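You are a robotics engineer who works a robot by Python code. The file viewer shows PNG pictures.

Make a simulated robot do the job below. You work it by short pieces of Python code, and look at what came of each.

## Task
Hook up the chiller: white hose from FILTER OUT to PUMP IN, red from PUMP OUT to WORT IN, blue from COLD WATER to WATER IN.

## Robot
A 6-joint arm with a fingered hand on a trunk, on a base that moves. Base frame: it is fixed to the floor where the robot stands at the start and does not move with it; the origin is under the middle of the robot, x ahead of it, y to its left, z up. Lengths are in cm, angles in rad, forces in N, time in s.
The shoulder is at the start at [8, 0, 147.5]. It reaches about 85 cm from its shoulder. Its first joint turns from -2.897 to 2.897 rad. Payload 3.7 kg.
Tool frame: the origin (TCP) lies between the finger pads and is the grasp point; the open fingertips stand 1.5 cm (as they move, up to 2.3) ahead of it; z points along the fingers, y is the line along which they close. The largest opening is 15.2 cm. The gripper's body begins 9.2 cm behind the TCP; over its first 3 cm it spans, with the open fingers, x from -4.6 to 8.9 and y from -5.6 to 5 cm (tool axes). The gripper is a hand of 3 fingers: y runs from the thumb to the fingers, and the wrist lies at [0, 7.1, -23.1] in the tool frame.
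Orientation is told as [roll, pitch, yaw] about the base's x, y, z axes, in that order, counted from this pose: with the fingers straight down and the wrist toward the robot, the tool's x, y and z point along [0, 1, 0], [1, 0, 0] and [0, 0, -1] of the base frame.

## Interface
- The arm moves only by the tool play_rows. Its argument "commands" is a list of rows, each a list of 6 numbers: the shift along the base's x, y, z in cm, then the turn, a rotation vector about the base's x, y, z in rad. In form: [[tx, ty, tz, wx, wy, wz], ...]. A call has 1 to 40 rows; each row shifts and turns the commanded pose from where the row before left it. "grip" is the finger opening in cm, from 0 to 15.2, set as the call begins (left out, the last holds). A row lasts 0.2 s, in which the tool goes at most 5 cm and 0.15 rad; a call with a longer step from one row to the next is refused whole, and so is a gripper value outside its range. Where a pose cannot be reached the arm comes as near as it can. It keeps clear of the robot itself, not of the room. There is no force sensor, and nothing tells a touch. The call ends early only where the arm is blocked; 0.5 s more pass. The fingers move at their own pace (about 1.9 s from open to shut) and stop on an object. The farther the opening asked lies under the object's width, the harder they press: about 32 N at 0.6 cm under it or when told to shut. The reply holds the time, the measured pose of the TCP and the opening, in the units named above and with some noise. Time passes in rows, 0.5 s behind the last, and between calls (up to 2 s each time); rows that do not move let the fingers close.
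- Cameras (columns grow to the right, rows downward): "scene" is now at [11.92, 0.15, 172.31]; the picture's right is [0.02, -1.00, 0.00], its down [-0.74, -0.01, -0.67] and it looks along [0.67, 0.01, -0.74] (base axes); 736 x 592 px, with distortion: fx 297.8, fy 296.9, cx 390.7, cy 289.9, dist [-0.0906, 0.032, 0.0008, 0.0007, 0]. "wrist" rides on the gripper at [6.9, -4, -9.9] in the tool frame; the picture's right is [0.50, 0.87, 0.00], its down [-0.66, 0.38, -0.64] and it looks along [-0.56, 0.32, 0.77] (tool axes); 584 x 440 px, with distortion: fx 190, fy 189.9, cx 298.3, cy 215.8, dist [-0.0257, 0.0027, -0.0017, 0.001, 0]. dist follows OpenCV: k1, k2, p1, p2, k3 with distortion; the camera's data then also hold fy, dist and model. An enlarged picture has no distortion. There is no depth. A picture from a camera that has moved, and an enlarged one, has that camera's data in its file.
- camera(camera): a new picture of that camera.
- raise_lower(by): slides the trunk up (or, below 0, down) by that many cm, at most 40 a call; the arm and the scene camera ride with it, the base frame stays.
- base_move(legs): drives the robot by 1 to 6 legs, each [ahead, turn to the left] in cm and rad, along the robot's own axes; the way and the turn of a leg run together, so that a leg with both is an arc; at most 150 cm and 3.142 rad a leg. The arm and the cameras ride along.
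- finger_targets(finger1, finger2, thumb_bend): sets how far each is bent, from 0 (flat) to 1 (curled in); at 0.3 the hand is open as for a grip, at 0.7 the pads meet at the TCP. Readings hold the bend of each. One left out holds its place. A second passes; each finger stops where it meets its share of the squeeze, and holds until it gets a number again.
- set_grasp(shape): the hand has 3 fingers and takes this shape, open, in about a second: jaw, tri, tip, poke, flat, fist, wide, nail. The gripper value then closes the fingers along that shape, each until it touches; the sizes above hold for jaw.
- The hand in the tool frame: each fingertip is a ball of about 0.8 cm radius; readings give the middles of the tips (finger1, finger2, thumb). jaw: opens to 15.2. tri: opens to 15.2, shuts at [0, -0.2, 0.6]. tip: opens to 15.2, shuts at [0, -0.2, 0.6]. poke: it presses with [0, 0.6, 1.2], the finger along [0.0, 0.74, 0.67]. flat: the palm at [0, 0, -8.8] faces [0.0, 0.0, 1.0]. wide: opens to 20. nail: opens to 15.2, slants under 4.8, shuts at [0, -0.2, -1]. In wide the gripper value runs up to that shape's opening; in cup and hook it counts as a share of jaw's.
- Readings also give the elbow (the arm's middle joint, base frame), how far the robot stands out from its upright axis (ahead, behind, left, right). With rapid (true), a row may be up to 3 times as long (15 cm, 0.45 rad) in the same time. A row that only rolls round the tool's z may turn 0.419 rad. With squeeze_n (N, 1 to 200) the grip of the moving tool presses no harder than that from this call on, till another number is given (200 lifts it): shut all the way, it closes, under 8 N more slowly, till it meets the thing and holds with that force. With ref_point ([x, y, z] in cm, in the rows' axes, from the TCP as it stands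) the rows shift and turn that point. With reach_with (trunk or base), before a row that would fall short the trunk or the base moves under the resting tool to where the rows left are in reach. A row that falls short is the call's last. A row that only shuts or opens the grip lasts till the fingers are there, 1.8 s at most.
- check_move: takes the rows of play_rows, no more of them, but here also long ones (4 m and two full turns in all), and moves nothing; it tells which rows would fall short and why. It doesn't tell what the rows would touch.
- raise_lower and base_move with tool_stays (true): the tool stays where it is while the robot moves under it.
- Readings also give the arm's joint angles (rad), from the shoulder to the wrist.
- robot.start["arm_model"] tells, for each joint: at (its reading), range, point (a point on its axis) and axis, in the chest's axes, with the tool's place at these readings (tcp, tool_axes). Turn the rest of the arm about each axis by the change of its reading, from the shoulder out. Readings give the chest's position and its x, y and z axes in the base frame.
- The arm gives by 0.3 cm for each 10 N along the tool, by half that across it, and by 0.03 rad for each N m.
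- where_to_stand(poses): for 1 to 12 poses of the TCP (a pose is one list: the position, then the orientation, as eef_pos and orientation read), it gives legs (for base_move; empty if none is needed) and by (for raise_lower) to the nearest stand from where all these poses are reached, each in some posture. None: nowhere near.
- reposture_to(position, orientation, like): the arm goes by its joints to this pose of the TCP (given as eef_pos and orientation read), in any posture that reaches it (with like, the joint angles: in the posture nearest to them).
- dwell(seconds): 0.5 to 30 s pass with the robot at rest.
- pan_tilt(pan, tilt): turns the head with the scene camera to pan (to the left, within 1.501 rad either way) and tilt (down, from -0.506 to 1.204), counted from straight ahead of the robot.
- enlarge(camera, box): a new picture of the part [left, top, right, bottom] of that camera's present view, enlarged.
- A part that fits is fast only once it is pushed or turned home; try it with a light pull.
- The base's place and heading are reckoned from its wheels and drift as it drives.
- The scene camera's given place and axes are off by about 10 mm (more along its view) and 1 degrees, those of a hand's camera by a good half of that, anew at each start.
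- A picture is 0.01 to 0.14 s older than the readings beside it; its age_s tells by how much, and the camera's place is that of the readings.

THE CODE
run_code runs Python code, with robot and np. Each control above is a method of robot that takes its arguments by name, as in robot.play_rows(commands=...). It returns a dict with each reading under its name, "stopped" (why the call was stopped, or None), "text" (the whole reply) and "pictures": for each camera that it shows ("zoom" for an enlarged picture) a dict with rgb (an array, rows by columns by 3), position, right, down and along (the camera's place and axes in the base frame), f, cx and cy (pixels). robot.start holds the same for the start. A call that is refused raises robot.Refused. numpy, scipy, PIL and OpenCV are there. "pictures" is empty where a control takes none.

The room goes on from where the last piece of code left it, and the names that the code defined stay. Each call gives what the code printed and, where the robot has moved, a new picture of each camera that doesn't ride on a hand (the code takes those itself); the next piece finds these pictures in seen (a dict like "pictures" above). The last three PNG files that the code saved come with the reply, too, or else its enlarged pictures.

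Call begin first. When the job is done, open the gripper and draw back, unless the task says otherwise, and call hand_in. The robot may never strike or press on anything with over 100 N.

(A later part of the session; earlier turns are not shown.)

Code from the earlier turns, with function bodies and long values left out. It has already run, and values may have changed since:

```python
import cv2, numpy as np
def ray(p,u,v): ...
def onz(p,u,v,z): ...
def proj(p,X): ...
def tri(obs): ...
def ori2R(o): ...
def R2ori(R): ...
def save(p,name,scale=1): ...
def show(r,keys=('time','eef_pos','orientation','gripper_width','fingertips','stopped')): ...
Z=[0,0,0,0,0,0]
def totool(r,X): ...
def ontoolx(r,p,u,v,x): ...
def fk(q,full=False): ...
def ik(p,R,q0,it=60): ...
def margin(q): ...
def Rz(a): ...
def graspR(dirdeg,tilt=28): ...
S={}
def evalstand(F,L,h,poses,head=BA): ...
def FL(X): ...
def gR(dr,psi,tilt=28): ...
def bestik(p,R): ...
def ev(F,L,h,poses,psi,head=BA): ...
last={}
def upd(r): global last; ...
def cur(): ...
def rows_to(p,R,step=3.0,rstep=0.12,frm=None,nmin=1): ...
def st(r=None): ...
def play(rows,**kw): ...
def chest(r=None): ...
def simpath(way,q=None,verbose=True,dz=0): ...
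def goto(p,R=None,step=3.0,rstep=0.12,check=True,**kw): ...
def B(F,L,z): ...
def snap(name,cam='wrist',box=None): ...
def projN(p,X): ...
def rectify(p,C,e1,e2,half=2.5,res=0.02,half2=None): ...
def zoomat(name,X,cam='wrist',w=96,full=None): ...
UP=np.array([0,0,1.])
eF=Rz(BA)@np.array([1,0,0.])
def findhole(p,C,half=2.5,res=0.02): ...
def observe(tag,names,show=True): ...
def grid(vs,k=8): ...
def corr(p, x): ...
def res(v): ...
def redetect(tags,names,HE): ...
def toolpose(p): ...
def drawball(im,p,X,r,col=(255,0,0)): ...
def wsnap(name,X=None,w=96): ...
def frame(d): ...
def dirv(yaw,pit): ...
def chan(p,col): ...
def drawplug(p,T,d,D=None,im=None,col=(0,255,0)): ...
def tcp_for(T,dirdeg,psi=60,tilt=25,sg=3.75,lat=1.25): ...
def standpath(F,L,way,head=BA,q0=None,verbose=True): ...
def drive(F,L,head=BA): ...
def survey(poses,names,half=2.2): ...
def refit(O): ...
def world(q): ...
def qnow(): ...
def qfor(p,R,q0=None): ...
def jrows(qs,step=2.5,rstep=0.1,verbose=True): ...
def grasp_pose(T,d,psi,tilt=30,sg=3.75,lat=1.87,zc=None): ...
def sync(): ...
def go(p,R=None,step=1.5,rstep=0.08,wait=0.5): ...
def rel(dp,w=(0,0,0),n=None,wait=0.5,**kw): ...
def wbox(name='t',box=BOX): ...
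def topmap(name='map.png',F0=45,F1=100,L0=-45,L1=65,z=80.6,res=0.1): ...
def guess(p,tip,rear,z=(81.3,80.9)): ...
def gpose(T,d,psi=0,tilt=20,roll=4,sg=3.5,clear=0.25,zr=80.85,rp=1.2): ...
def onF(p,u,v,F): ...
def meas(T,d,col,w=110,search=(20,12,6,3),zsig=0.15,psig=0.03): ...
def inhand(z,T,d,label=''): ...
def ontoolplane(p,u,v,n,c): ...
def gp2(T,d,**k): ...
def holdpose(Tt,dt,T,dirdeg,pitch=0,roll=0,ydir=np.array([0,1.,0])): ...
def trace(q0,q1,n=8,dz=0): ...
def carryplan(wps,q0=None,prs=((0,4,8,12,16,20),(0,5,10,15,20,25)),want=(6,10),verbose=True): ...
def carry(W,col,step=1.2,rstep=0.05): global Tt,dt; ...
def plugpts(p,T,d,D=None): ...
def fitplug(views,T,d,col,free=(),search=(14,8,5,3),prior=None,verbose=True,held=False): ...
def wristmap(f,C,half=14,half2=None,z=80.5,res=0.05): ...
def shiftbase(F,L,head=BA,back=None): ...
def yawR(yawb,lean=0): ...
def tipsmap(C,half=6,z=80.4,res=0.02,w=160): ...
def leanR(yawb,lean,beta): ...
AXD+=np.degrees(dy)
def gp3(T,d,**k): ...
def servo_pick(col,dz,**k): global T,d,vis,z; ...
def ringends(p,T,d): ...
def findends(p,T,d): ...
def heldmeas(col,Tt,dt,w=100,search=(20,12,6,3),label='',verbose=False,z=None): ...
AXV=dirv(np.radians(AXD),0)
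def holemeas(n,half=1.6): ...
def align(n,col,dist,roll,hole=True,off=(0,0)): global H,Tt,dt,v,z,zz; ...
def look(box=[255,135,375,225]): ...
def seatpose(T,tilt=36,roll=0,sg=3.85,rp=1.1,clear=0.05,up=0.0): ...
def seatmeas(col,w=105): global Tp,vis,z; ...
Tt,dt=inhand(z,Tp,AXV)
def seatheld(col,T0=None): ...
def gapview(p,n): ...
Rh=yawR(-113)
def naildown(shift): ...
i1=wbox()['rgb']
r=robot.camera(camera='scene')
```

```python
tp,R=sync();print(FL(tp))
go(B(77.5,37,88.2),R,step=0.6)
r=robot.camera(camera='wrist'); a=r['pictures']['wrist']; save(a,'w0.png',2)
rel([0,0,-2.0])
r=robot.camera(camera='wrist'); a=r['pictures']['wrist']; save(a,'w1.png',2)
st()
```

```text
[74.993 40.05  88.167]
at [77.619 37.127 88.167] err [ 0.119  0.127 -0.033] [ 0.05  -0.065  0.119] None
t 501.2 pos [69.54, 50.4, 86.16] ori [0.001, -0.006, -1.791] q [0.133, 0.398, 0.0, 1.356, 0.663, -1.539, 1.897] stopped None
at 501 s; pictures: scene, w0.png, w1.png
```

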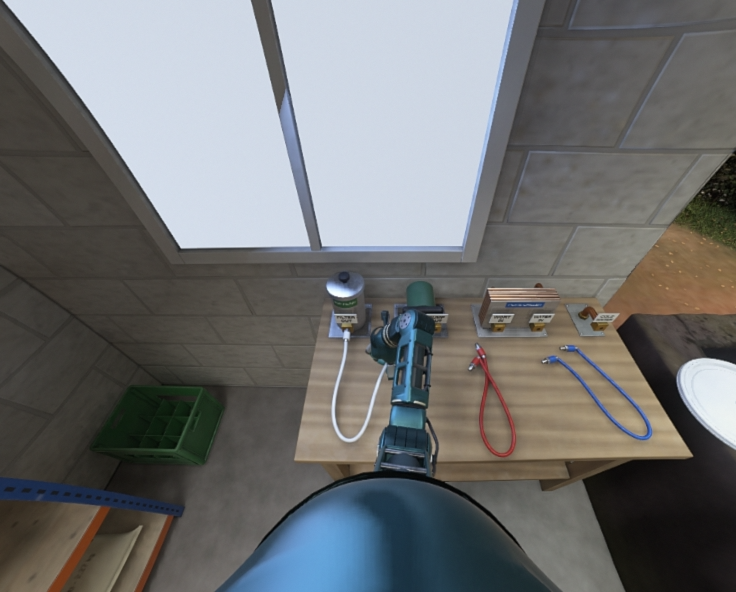

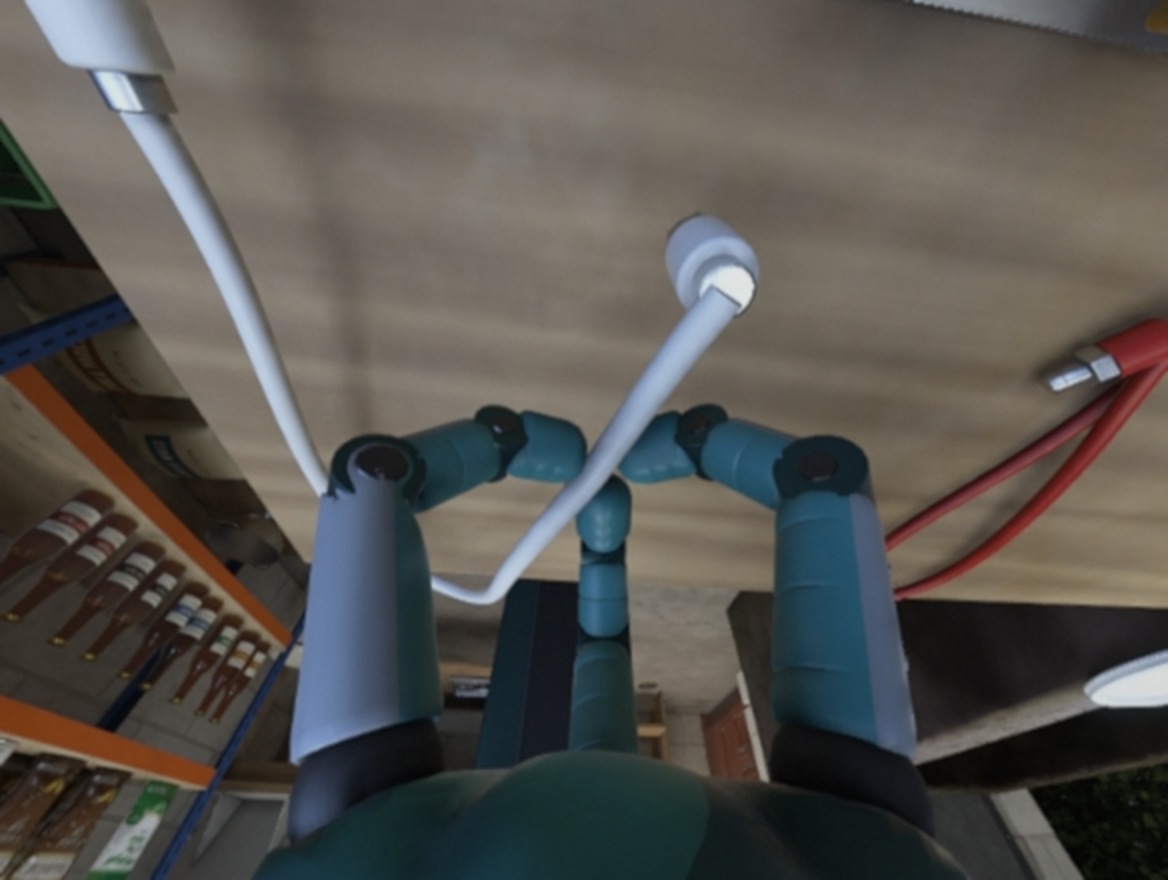

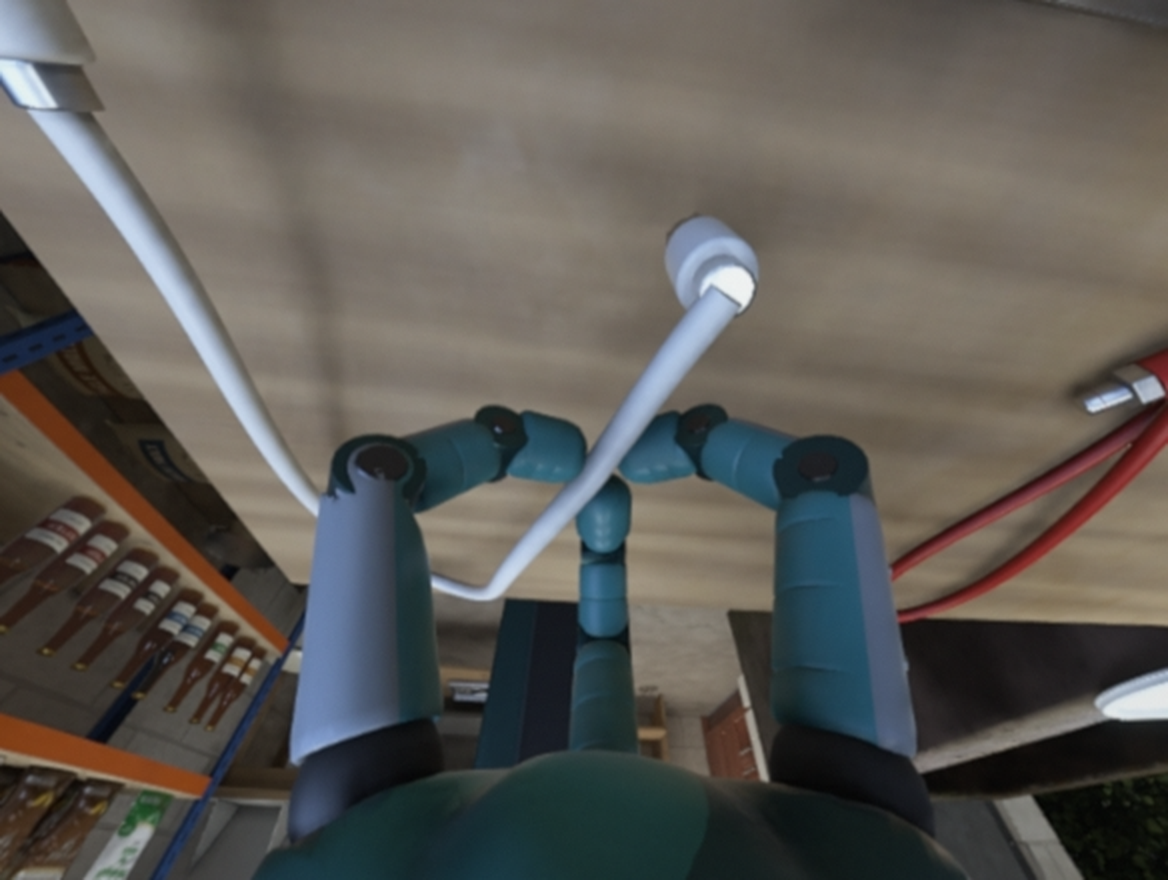

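```python
import cv2
from PIL import Image
def crop(box=(300,70,420,190),s=3):
    a=robot.camera(camera='wrist')['pictures']['wrist']['rgb']
    return cv2.resize(np.ascontiguousarray(a[box[1]:box[3],box[0]:box[2]]),None,fx=s,fy=s,interpolation=cv2.INTER_CUBIC)
ims=[]
for i in range(3):
    rel([0,0,-0.5]);ims.append(crop());print(FL(sync()[0]))
Image.fromarray(np.hstack(ims)).save('c.png')
```

```text
[77.584 36.928 85.729]
[77.579 37.029 85.257]
[77.673 37.035 84.708]
at 505 s; pictures: scene, c.png
```

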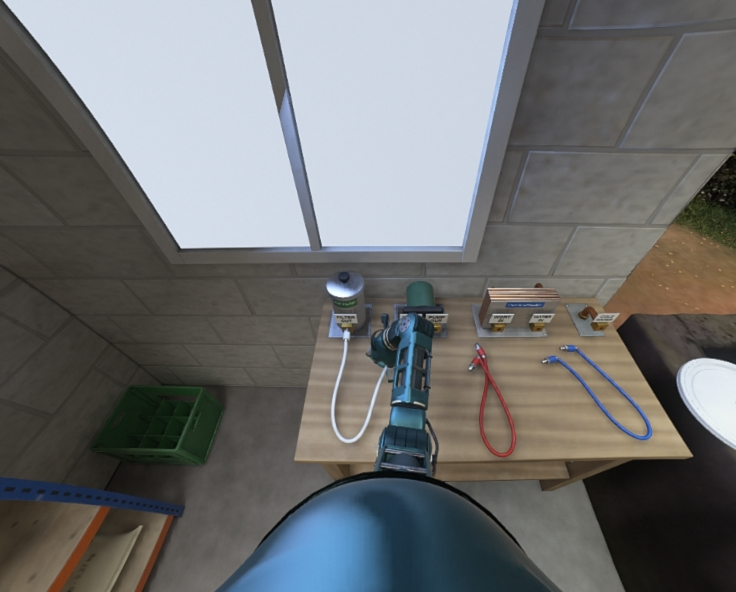

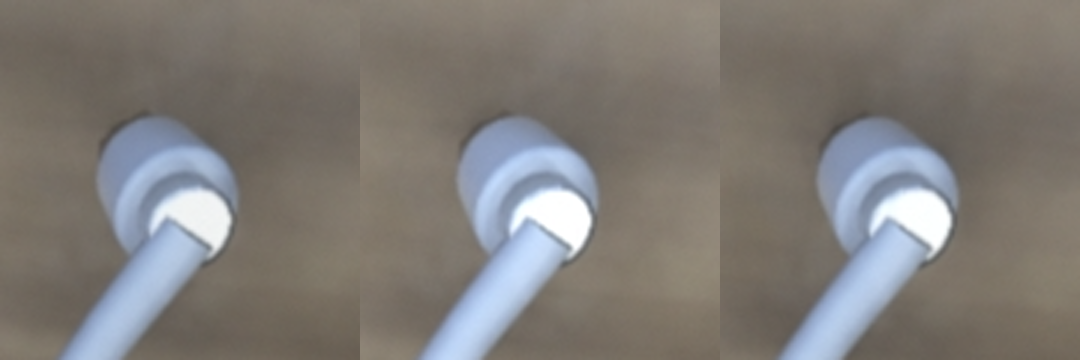

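```python
ims=[]
for i in range(2):
    rel([0,0,-0.45]);ims.append(crop());print(FL(sync()[0]))
Image.fromarray(np.hstack(ims)).save('c.png')
```

```text
[77.522 36.998 84.24 ]
[77.594 36.927 83.798]
at 507 s; pictures: scene, c.png
```

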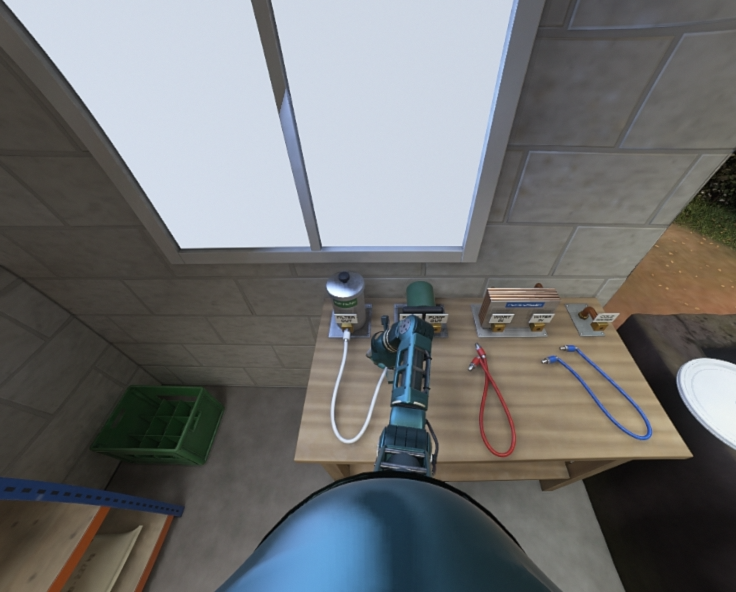

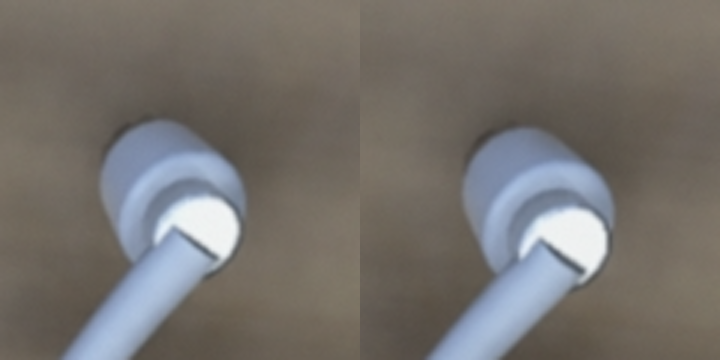

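```python
ims=[]
prev=np.array([0,83.8])
for back,zz_ in [(1.5,83.7),(3.0,83.2),(4.3,82.1),(5.2,80.9)]:
    rel(-(back-prev[0])*eF+[0,0,zz_-prev[1]]);prev=np.array([back,zz_])
    ims.append(crop((270,20,440,220),2));print(FL(sync()[0]))
Image.fromarray(np.hstack(ims)).save('c.png')
```

```text
[76.017 37.082 83.759]
[74.707 36.898 83.173]
[73.249 37.094 82.193]
[72.338 36.995 80.829]
at 514 s; pictures: scene, c.png
```

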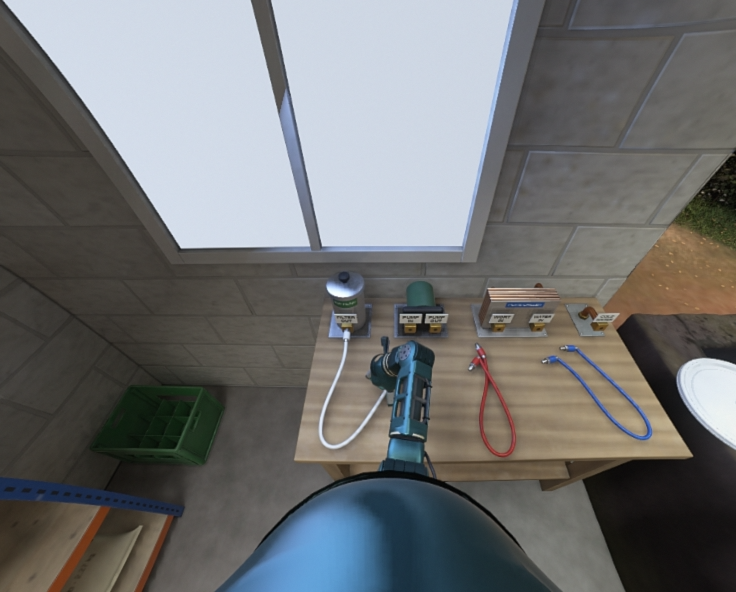

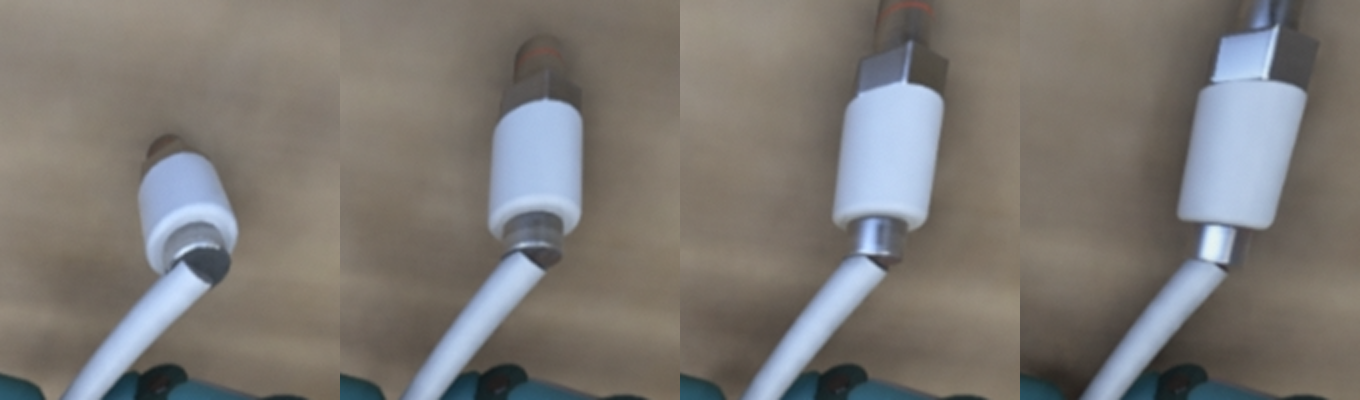

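```python
rel(-0.2*eF+[0,0,-0.65]);print(FL(sync()[0]))
play([Z]*4,grip=4.2);upd(robot.dwell(seconds=1))
r=robot.camera(camera='wrist'); save(r['pictures']['wrist'],'w0.png',2)
rel([0,0,2.0]);rel([0,0,4.0])
r=robot.camera(camera='wrist'); save(r['pictures']['wrist'],'w1.png',2)
```

```text
[72.154 37.088 80.311]
at 523 s; pictures: scene, w0.png, w1.png
```

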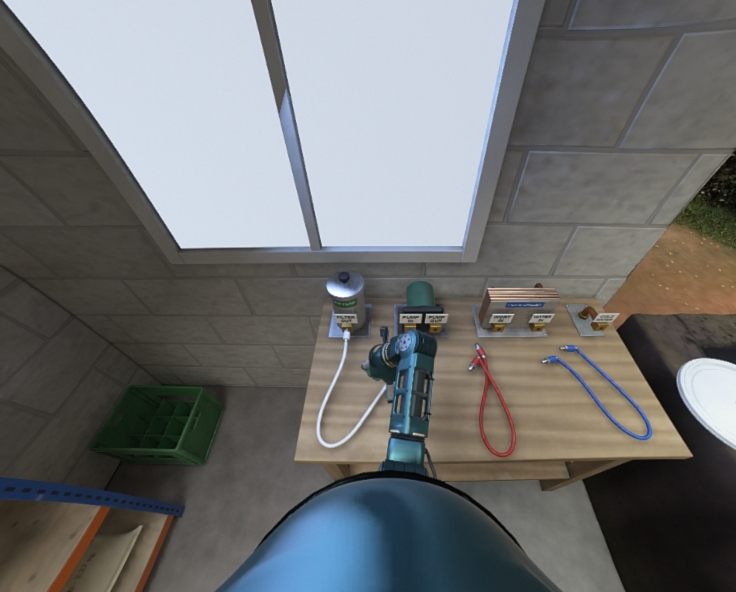

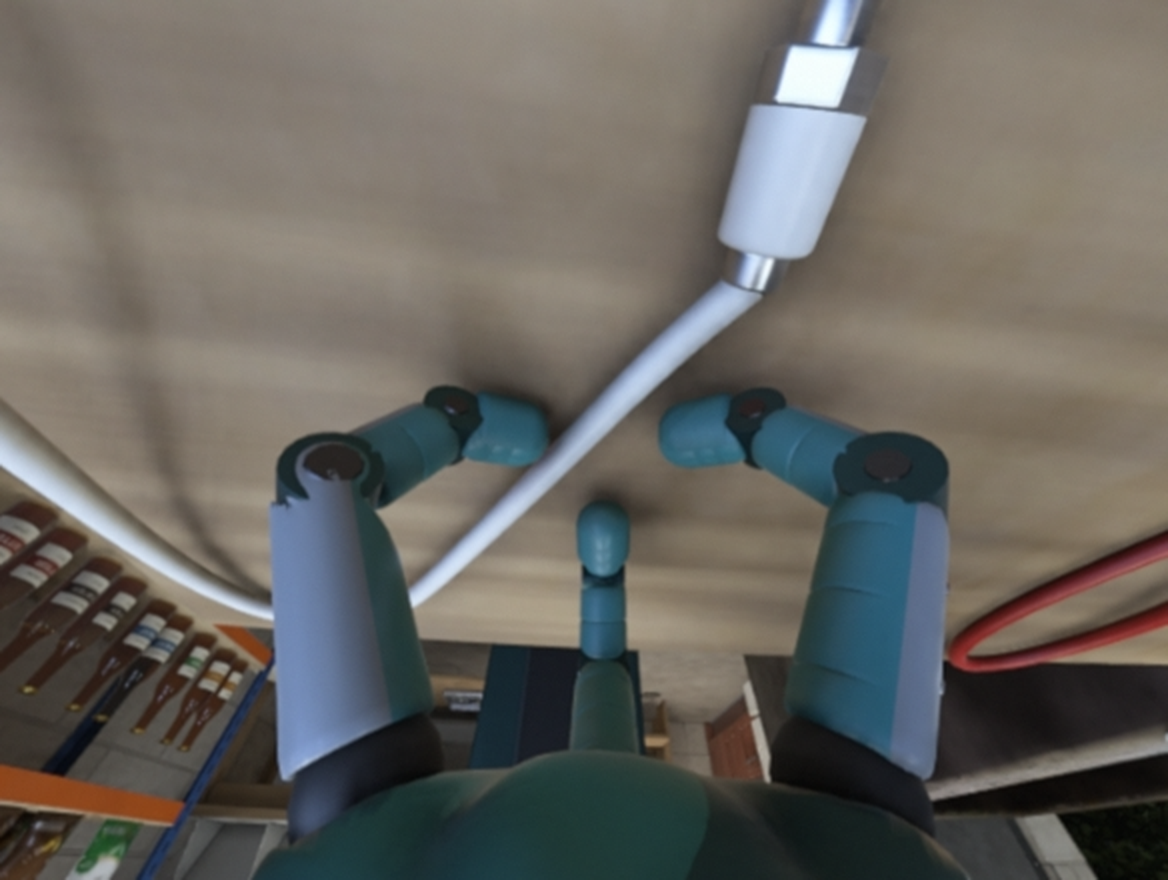

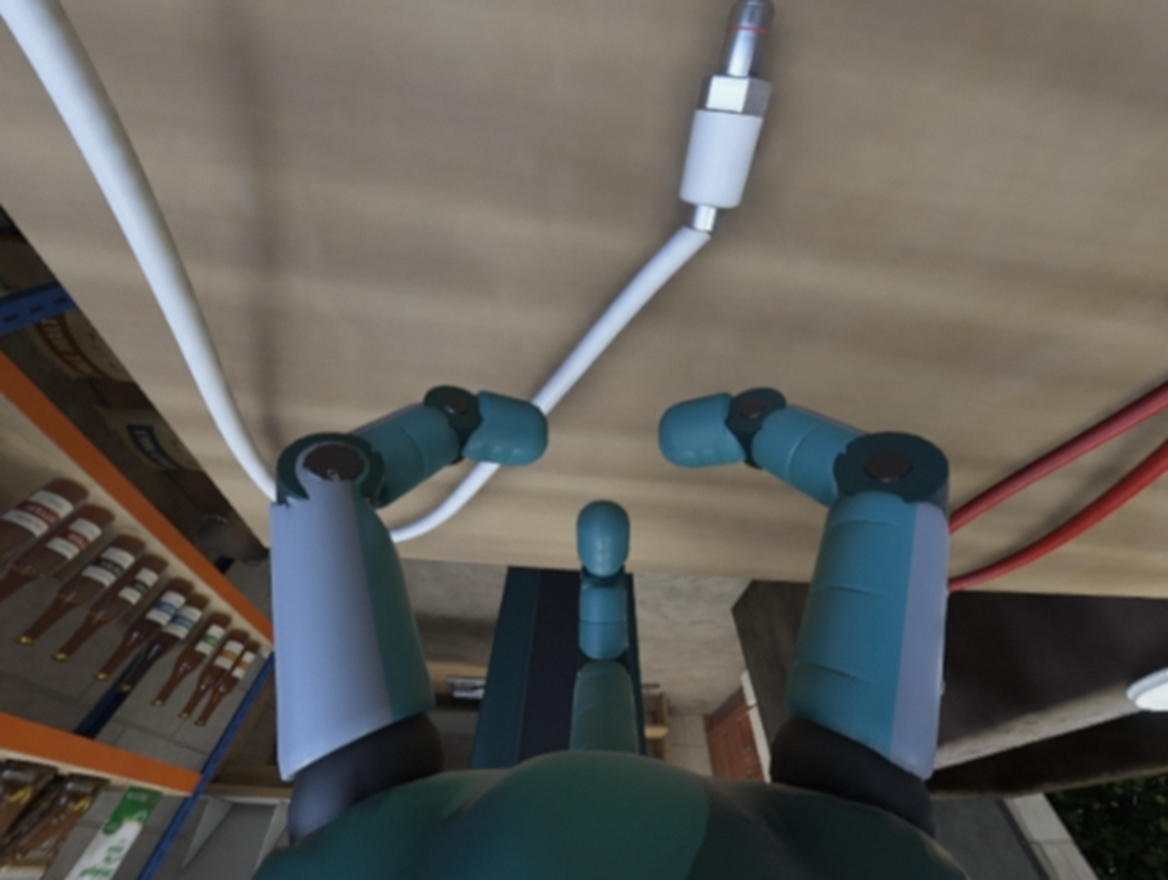

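```python
p=wsnap('g')
T,d=guess(p,(376,1),(351,116),z=(81.5,80.8))
print(FL(T),np.degrees(np.arctan2(d[1],d[0])),np.degrees(np.arcsin(d[2])))
pg,Rg=gp3(T,d)
print(FL(pg))
tp,R=sync()
print('Tt,dt',Tt,dt)
ph,Rh=holdpose(Tt,dt,S['PI']-5.5*AXV,AXD,0,8);pi_,Ri=holdpose(Tt,dt,S['PI']+2*AXV,AXD,0,8)
simpath([(tp+[0,0,3],R),(pg+[0,0,7],Rg),(pg,Rg),(ph,Rh),(pi_,Ri)])
print(chest())
```

```text
guess [84.27  34.667 81.5  ] len 5.70820375571548
[84.27  34.667 81.5  ] 15.017173871527431 7.0439418519440204
[80.564 32.889 81.867]
Tt,dt [ 3.163 -1.638  2.804] [ 0.808 -0.007  0.589]
   [64.2 49.5 89.1] [ 0.15   0.252  0.     1.697  0.671 -1.704  2.006] minmargin 0.3 sing 1.7 True
   [73.2 47.  88.9] [ 0.294  0.313  0.     1.493  0.83  -1.64   1.166] minmargin 0.32 sing 1.64 True
   [73.2 47.  81.9] [ 0.294  0.32   0.     1.215  0.834 -1.457  0.966] minmargin 0.43 sing 1.46 True
   [74.1 43.  86. ] [ 0.33   0.202  0.     1.507  0.738 -1.415  0.969] minmargin 0.56 sing 1.41 True
   [81.4 44.3 86. ] [ 0.274  0.438  0.     1.146  0.744 -1.285  0.924] minmargin 0.63 sing 1.29 True
(array([ 17.28,  39.86, 137.99]), array([[ 0.982, -0.187,  0.   ],
       [ 0.187,  0.982,  0.   ],
       [ 0.   ,  0.   ,  1.   ]]))
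at 523 s; pictures: none, as the robot has not moved
```

```python
tp,R=sync()
go(tp+[0,0,5],R)
upd(robot.set_grasp(shape='jaw')); play([Z],grip=5,squeeze_n=200); upd(robot.finger_targets(finger1=0.695,finger2=0.695,thumb_bend=0.54))
print(last['fingertips'])
go(pg+[0,0,8],Rg,step=2)
go(pg+[0,0,4],Rg)
col='w'
T,d,z,vis=meas(T,d,col,w=130,search=(40,25,12,6,3),zsig=0.3,psig=0.05);inhand(z,T,d);print(FL(T),np.degrees(np.arctan2(d[1],d[0])),np.degrees(np.arcsin(d[2])))
save(vis,'v.png')
```

```text
at [72.215 37.065 91.031] err [ 0.107  0.051 -0.092] [ 0.011 -0.087  0.034] None
[[0.85, 0.52, 0.61], [-0.96, 0.46, 0.59], [0.0, -3.79, 0.57]]
at [80.68  32.872 89.908] err [ 0.117 -0.018  0.04 ] [-0.062  0.178 -0.088] None
at [80.575 33.02  85.911] err [0.011 0.131 0.043] [ 0.036 -0.265 -0.072] None
tip [84.515 34.484 81.004] yaw 11.75 pitch 0.01 res 0.13 n 72 sd [0.006 0.022 0.051 0.006 0.012] {}
 tip in tool [ 1.33  -1.067  6.231] dir [0.888 0.056 0.457]  f1 s=2.91 lat=-1.84 up=4.75 | f2 s=4.53 lat=-1.85 up=3.94 | th s=3.92 lat=2.43 up=4.47 |
[84.515 34.484 81.004] 11.754293143187072 0.012739752653323945
at 534 s; pictures: scene, v.png
```

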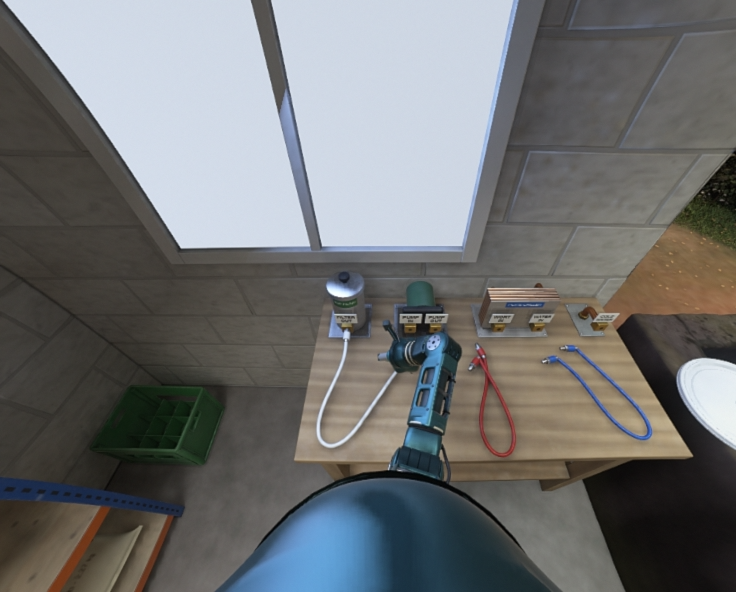

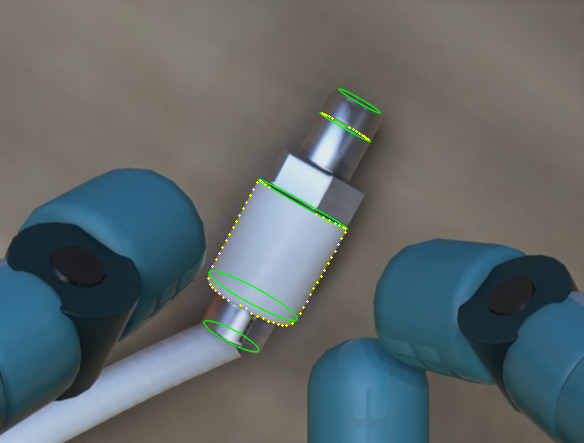

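```python
servo_pick(col,2.0,rp=1.08);servo_pick(col,0.7,rp=1.08);v1=vis;servo_pick(col,0.0,rp=1.08)
Image.fromarray(np.hstack([v1,vis])).save('v.png');print(FL(last['eef_pos']))
```

```text
tip [84.454 34.506 80.953] yaw 11.82 pitch -0.11 res 0.04 n 77 sd [0.006 0.012 0.034 0.003 0.006] {}
 tip in tool [ 2.549 -1.446  4.007] dir [ 0.938 -0.     0.345]  f1 s=2.77 lat=-2.02 up=2.56 | f2 s=4.47 lat=-1.95 up=1.95 | th s=3.58 lat=2.29 up=2.40 |
tip [84.655 34.861 80.974] yaw 12.2 pitch -0.08 res 0.18 n 77 sd [0.005 0.012 0.029 0.003 0.006] {}
 tip in tool [ 3.288 -1.653  2.781] dir [ 0.941 -0.007  0.338]  f1 s=3.04 lat=-2.17 up=1.19 | f2 s=4.75 lat=-2.09 up=0.60 | th s=3.83 lat=2.15 up=1.00 |
tip [84.609 35.04  80.966] yaw 12.62 pitch -0.17 res 0.06 n 67 sd [0.005 0.012 0.028 0.003 0.006] {}
 tip in tool [ 3.365 -1.599  2.188] dir [ 0.938 -0.005  0.345]  f1 s=2.92 lat=-2.11 up=0.59 | f2 s=4.62 lat=-2.03 up=-0.02 | th s=3.71 lat=2.21 up=0.38 |
[80.829 33.227 81.85 ]
at 538 s; pictures: scene, v.png
```

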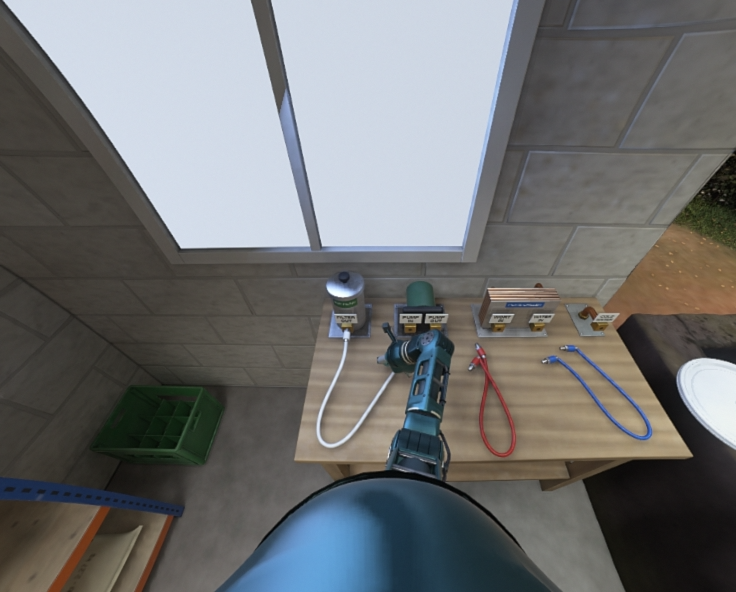

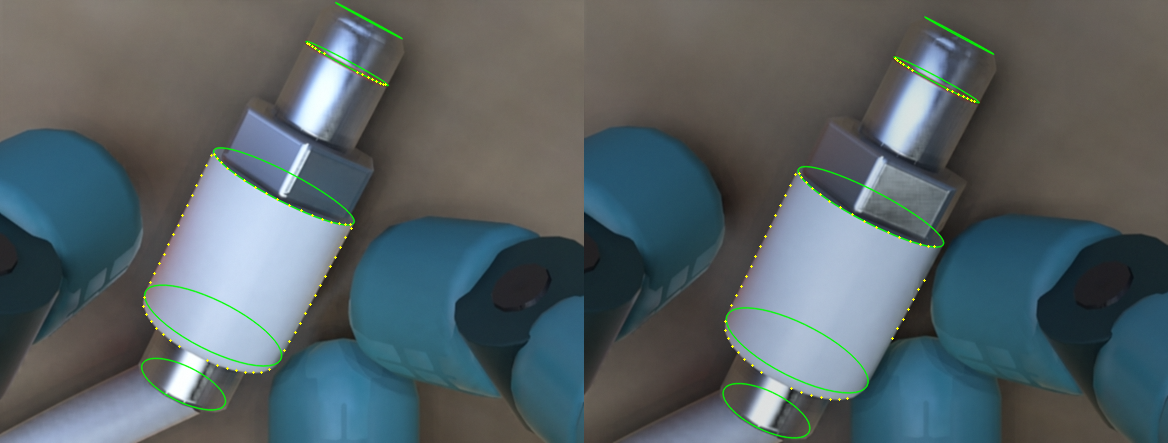

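```python
dh=dirv(np.arctan2(d[1],d[0]),0);lf=np.cross(UP,dh)
rel(0.22*dh+0.1*lf+[0,0,-0.08])
T,d,z,vis=meas(T,d,col,w=105);Tt,dt=inhand(z,T,d)
save(vis,'v.png')
```

```text
tip [84.723 35.042 80.966] yaw 12.55 pitch -0.08 res 0.04 n 65 sd [0.006 0.012 0.03  0.003 0.006] {}
 tip in tool [ 3.166 -1.509  2.082] dir [ 0.939 -0.004  0.345]  f1 s=2.69 lat=-2.03 up=0.56 | f2 s=4.40 lat=-1.95 up=-0.05 | th s=3.48 lat=2.29 up=0.36 |
at 539 s; pictures: scene, v.png
```

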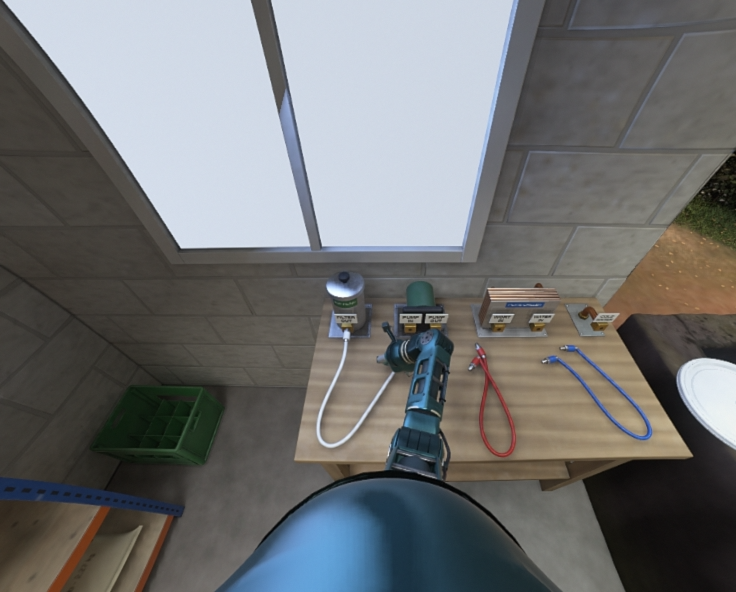

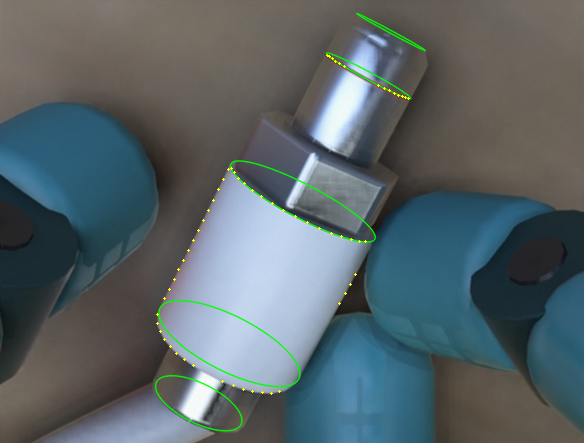

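```python
rel([0,0,-0.08])
upd(robot.finger_targets(thumb_bend=0.66));print(last['fingertips'])
Tt,dt,z,v1=heldmeas(col,Tt+[0,0.3,0.05],dt)
rel([0,0,1.5])
Tt,dt,z,v2=heldmeas(col,Tt,dt)
Image.fromarray(np.hstack([v1,v2])).save('v.png')
```

```text
[[1.07, 0.67, 0.74], [-1.18, 0.71, 0.75], [0.05, -2.39, 0.97]]
 tip in tool [ 3.3   -0.91   2.219] dir [0.944 0.024 0.328]  f1 s=2.55 lat=-1.65 up=0.64 | f2 s=4.67 lat=-1.73 up=-0.11 | th s=3.51 lat=1.39 up=0.13 |
 tip in tool [ 3.201 -1.002  2.277] dir [0.923 0.002 0.384]  f1 s=2.59 lat=-1.63 up=0.60 | f2 s=4.71 lat=-1.68 up=-0.24 | th s=3.53 lat=1.39 up=0.13 |
at 543 s; pictures: scene, v.png
```

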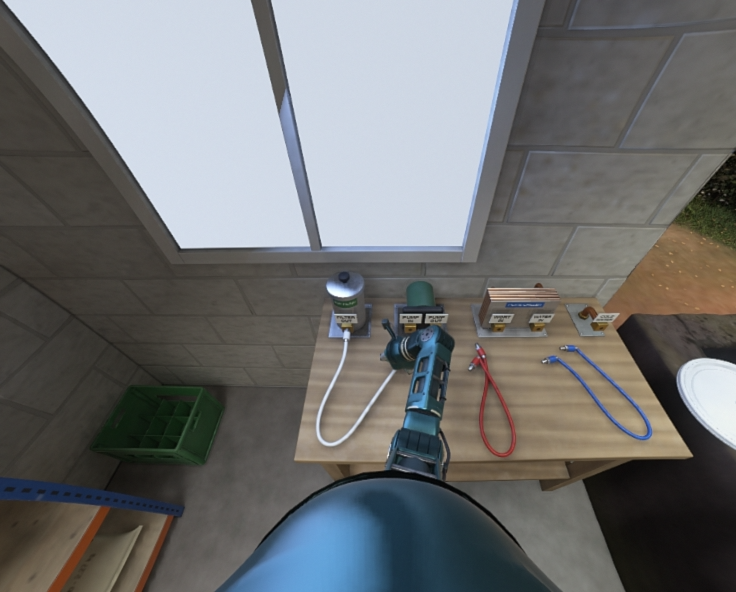

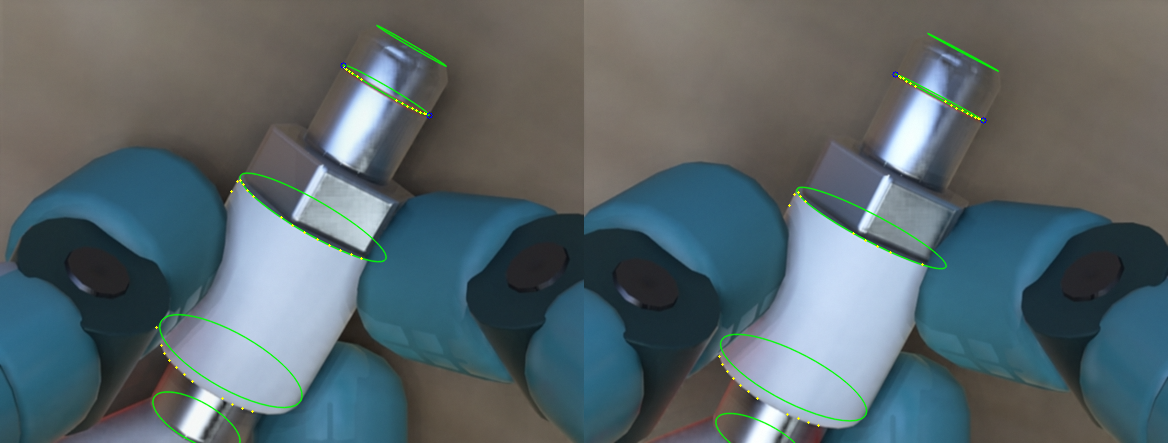

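```python
rel([0,0,-1.45])
upd(robot.finger_targets(thumb_bend=0.55));print(last['fingertips'])
tp,R=sync();T=tp+R@Tt;d=R@dt;d[2]=0;d/=np.linalg.norm(d);T[2]=80.97
T,d,z,vis=meas(T,d,col,w=105);Tt,dt=inhand(z,T,d)
save(vis,'v.png')
```

```text
[[0.88, 0.53, 0.62], [-0.93, 0.57, 0.55], [0.01, -3.77, 0.58]]
tip [85.187 34.818 81.032] yaw 6.12 pitch -0.54 res 0.36 n 50 sd [0.022 0.03  0.093 0.008 0.013] {}
 tip in tool [ 3.637 -1.448  2.216] dir [0.931 0.106 0.349]  f1 s=2.92 lat=-2.31 up=0.50 | f2 s=4.62 lat=-2.52 up=-0.07 | th s=4.19 lat=1.88 up=0.28 |
at 545 s; pictures: scene, v.png
```

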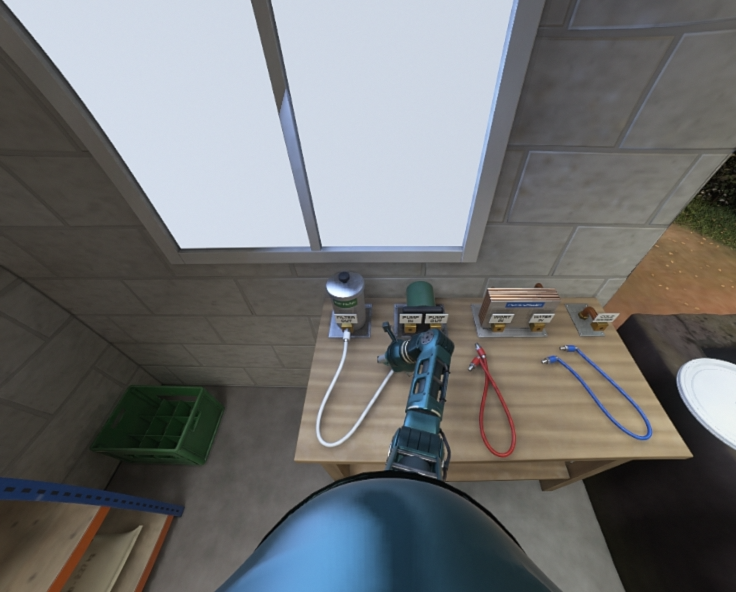

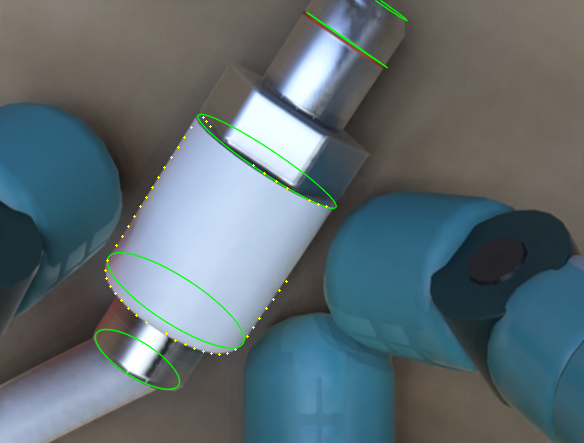

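```python
T,d,z,vis=meas(T,d,col,w=115);inhand(z,T,d)
servo_pick(col,0.1,rp=1.08,sg=3.42,tilt=22)
v1=vis
servo_pick(col,-0.08,rp=1.08,sg=3.42,tilt=22)
Image.fromarray(np.hstack([v1,vis])).save('v.png');print(FL(last['eef_pos']))
```

```text
tip [85.171 34.852 80.989] yaw 6.79 pitch -0.2 res 0.23 n 79 sd [0.005 0.012 0.028 0.003 0.006] {}
 tip in tool [ 3.609 -1.482  2.252] dir [0.934 0.094 0.344]  f1 s=2.92 lat=-2.31 up=0.56 | f2 s=4.63 lat=-2.50 up=-0.00 | th s=4.15 lat=1.90 up=0.35 |
tip [85.523 34.984 80.904] yaw 3.94 pitch -0.18 res 0.13 n 64 sd [0.006 0.014 0.04  0.003 0.009] {}
 tip in tool [ 3.282 -1.442  2.425] dir [0.928 0.053 0.369]  f1 s=2.79 lat=-2.14 up=0.74 | f2 s=4.50 lat=-2.25 up=0.13 | th s=3.82 lat=2.01 up=0.52 |
tip [85.423 35.017 80.985] yaw 3.14 pitch -0.35 res 0.02 n 58 sd [0.007 0.014 0.043 0.004 0.01 ] {}
 tip in tool [ 3.082 -1.404  2.236] dir [0.922 0.016 0.386]  f1 s=2.62 lat=-1.99 up=0.60 | f2 s=4.32 lat=-2.04 up=-0.04 | th s=3.50 lat=2.19 up=0.36 |
[81.651 33.989 81.75 ]
at 548 s; pictures: scene, v.png
```

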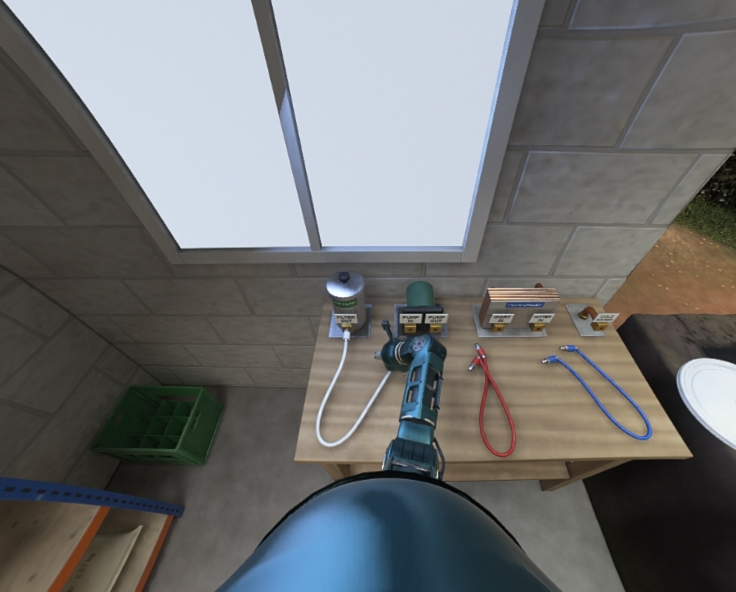

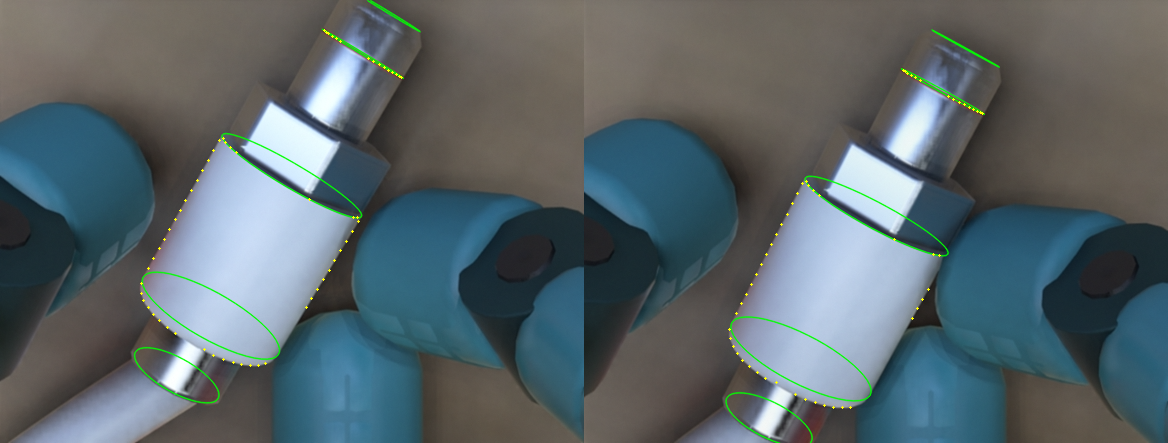

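```python
Tt,dt=inhand(z,T,d)
rel([0,0,-0.08],wait=0)
upd(robot.finger_targets(thumb_bend=0.66));print(last['fingertips'])
Tt,dt,z,v1=heldmeas(col,Tt+[0.1,0.5,0.05],dt)
rel([0,0,2.0])
Tt,dt,z,v2=heldmeas(col,Tt,dt)
Image.fromarray(np.hstack([v1,v2])).save('v.png')
```

```text
tip in tool [ 3.082 -1.404  2.236] dir [0.922 0.016 0.386]  f1 s=2.62 lat=-1.99 up=0.60 | f2 s=4.32 lat=-2.04 up=-0.04 | th s=3.50 lat=2.19 up=0.36 |
[[1.03, 0.56, 0.73], [-1.27, 0.66, 0.67], [0.0, -2.37, 1.01]]
 tip in tool [ 3.177 -0.909  2.409] dir [0.916 0.025 0.401]  f1 s=2.60 lat=-1.54 up=0.65 | f2 s=4.73 lat=-1.68 up=-0.22 | th s=3.51 lat=1.37 up=0.03 |
 tip in tool [ 3.18  -1.181  2.783] dir [ 0.853 -0.152  0.5  ]  f1 s=2.82 lat=-1.59 up=0.74 | f2 s=5.25 lat=-1.10 up=-0.69 | th s=3.55 lat=1.44 up=0.02 |
at 552 s; pictures: scene, v.png
```

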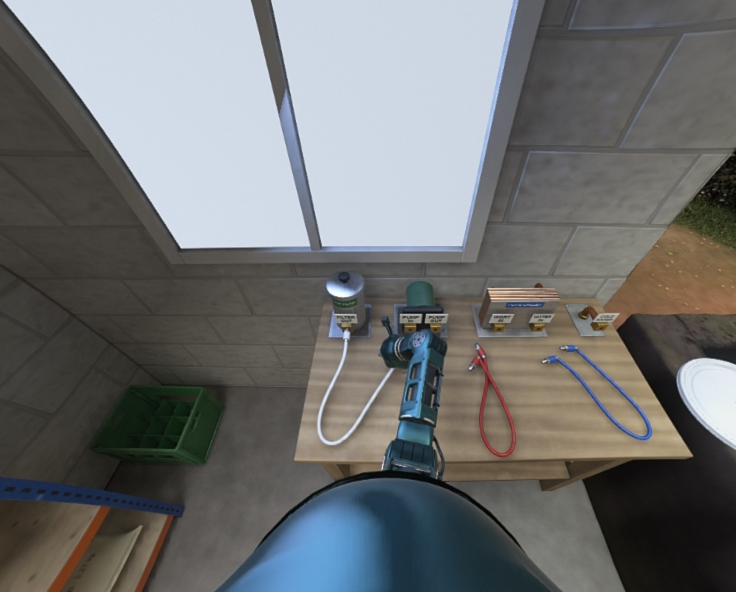

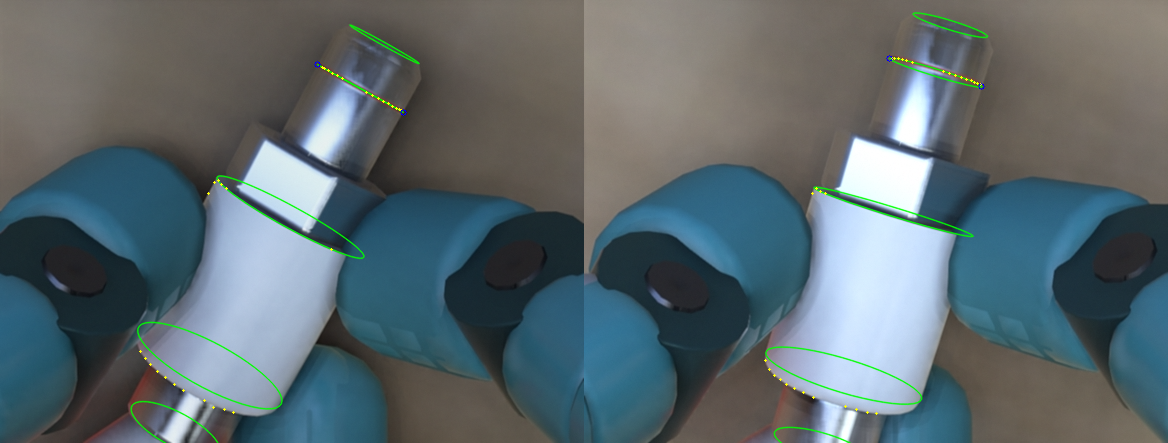

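```python
rel([0,0,-1.75])
upd(robot.finger_targets(thumb_bend=0.55));print(last['fingertips'])
upd(robot.dwell(seconds=2))
tp,R=sync();T=tp+R@Tt;d=R@dt;d[2]=0;d/=np.linalg.norm(d);T[2]=80.97
T,d,z,vis=meas(T,d,col,w=125,search=(40,25,12,6,3));
T,d,z,vis=meas(T,d,col,w=115);Tt,dt=inhand(z,T,d)
save(vis,'v.png')
```

```text
[[0.68, 0.38, 0.47], [-0.67, 0.42, 0.6], [-0.02, -3.95, 0.65]]
tip [86.203 37.334 81.364] yaw 38.06 pitch 7.92 res 0.35 n 19 sd [0.049 0.046 0.156 0.017 0.02 ] {}
tip [86.632 36.358 81.449] yaw 18.9 pitch 5.33 res 0.6 n 25 sd [0.032 0.071 0.175 0.017 0.026] {}
 tip in tool [ 4.084 -3.     2.1  ] dir [ 0.925 -0.254  0.282]  f1 s=4.47 lat=-2.31 up=0.59 | f2 s=5.69 lat=-2.04 up=0.07 | th s=4.00 lat=1.83 up=0.17 |
at 556 s; pictures: scene, v.png
```

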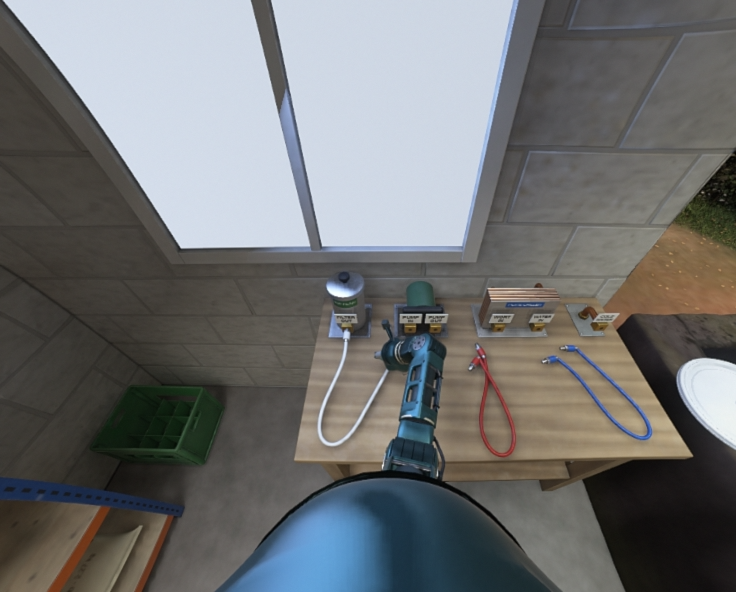

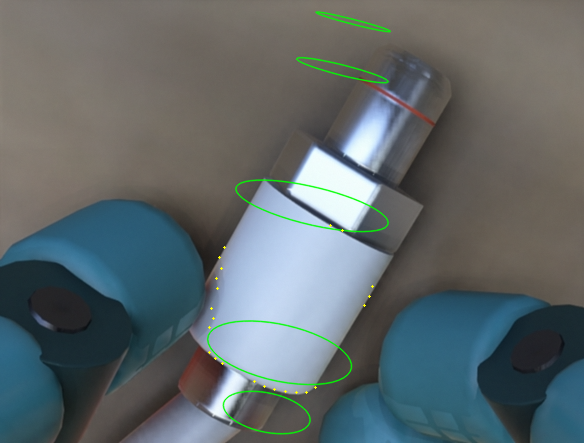

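```python
T,d=guess(z,(425,58),(203,408),z=(80.97,80.97))
T,d,z,vis=meas(T,d,col,w=115,search=(25,12,6,3));Tt,dt=inhand(z,T,d)
save(vis,'v.png')
```

```text
guess [86.582 35.212 80.97 ] len 5.809874680279147
tip [86.509 35.236 80.837] yaw 0.4 pitch -0.17 res 0.02 n 72 sd [0.004 0.014 0.026 0.004 0.007] {}
 tip in tool [ 3.858 -1.864  2.655] dir [0.922 0.066 0.381]  f1 s=3.61 lat=-2.50 up=0.78 | f2 s=4.81 lat=-2.61 up=0.14 | th s=4.45 lat=1.59 up=0.40 |
at 556 s; pictures: v.png
```

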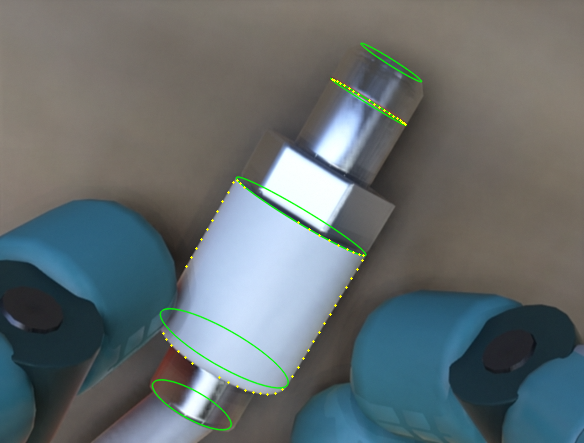

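```python
servo_pick(col,0.05,rp=0.8,sg=3.35,tilt=22)
v1=vis
servo_pick(col,-0.05,rp=0.8,sg=3.35,tilt=22)
Image.fromarray(np.hstack([v1,vis])).save('v.png');print(FL(last['eef_pos']))
```

```text
tip [86.54  35.508 80.912] yaw -0.15 pitch -0.09 res 0.06 n 64 sd [0.006 0.013 0.033 0.004 0.007] {}
 tip in tool [ 3.05  -1.851  2.22 ] dir [0.926 0.011 0.377]  f1 s=2.83 lat=-2.28 up=0.68 | f2 s=4.03 lat=-2.32 up=0.05 | th s=3.50 lat=1.80 up=0.35 |
tip [86.631 35.618 80.907] yaw -0.35 pitch -0.04 res 0.03 n 61 sd [0.007 0.014 0.034 0.004 0.007] {}
 tip in tool [ 2.979 -1.587  2.045] dir [0.926 0.    0.378]  f1 s=2.72 lat=-1.98 up=0.56 | f2 s=3.92 lat=-2.01 up=-0.07 | th s=3.35 lat=2.11 up=0.20 |
[82.824 34.443 81.68 ]
at 559 s; pictures: scene, v.png
```

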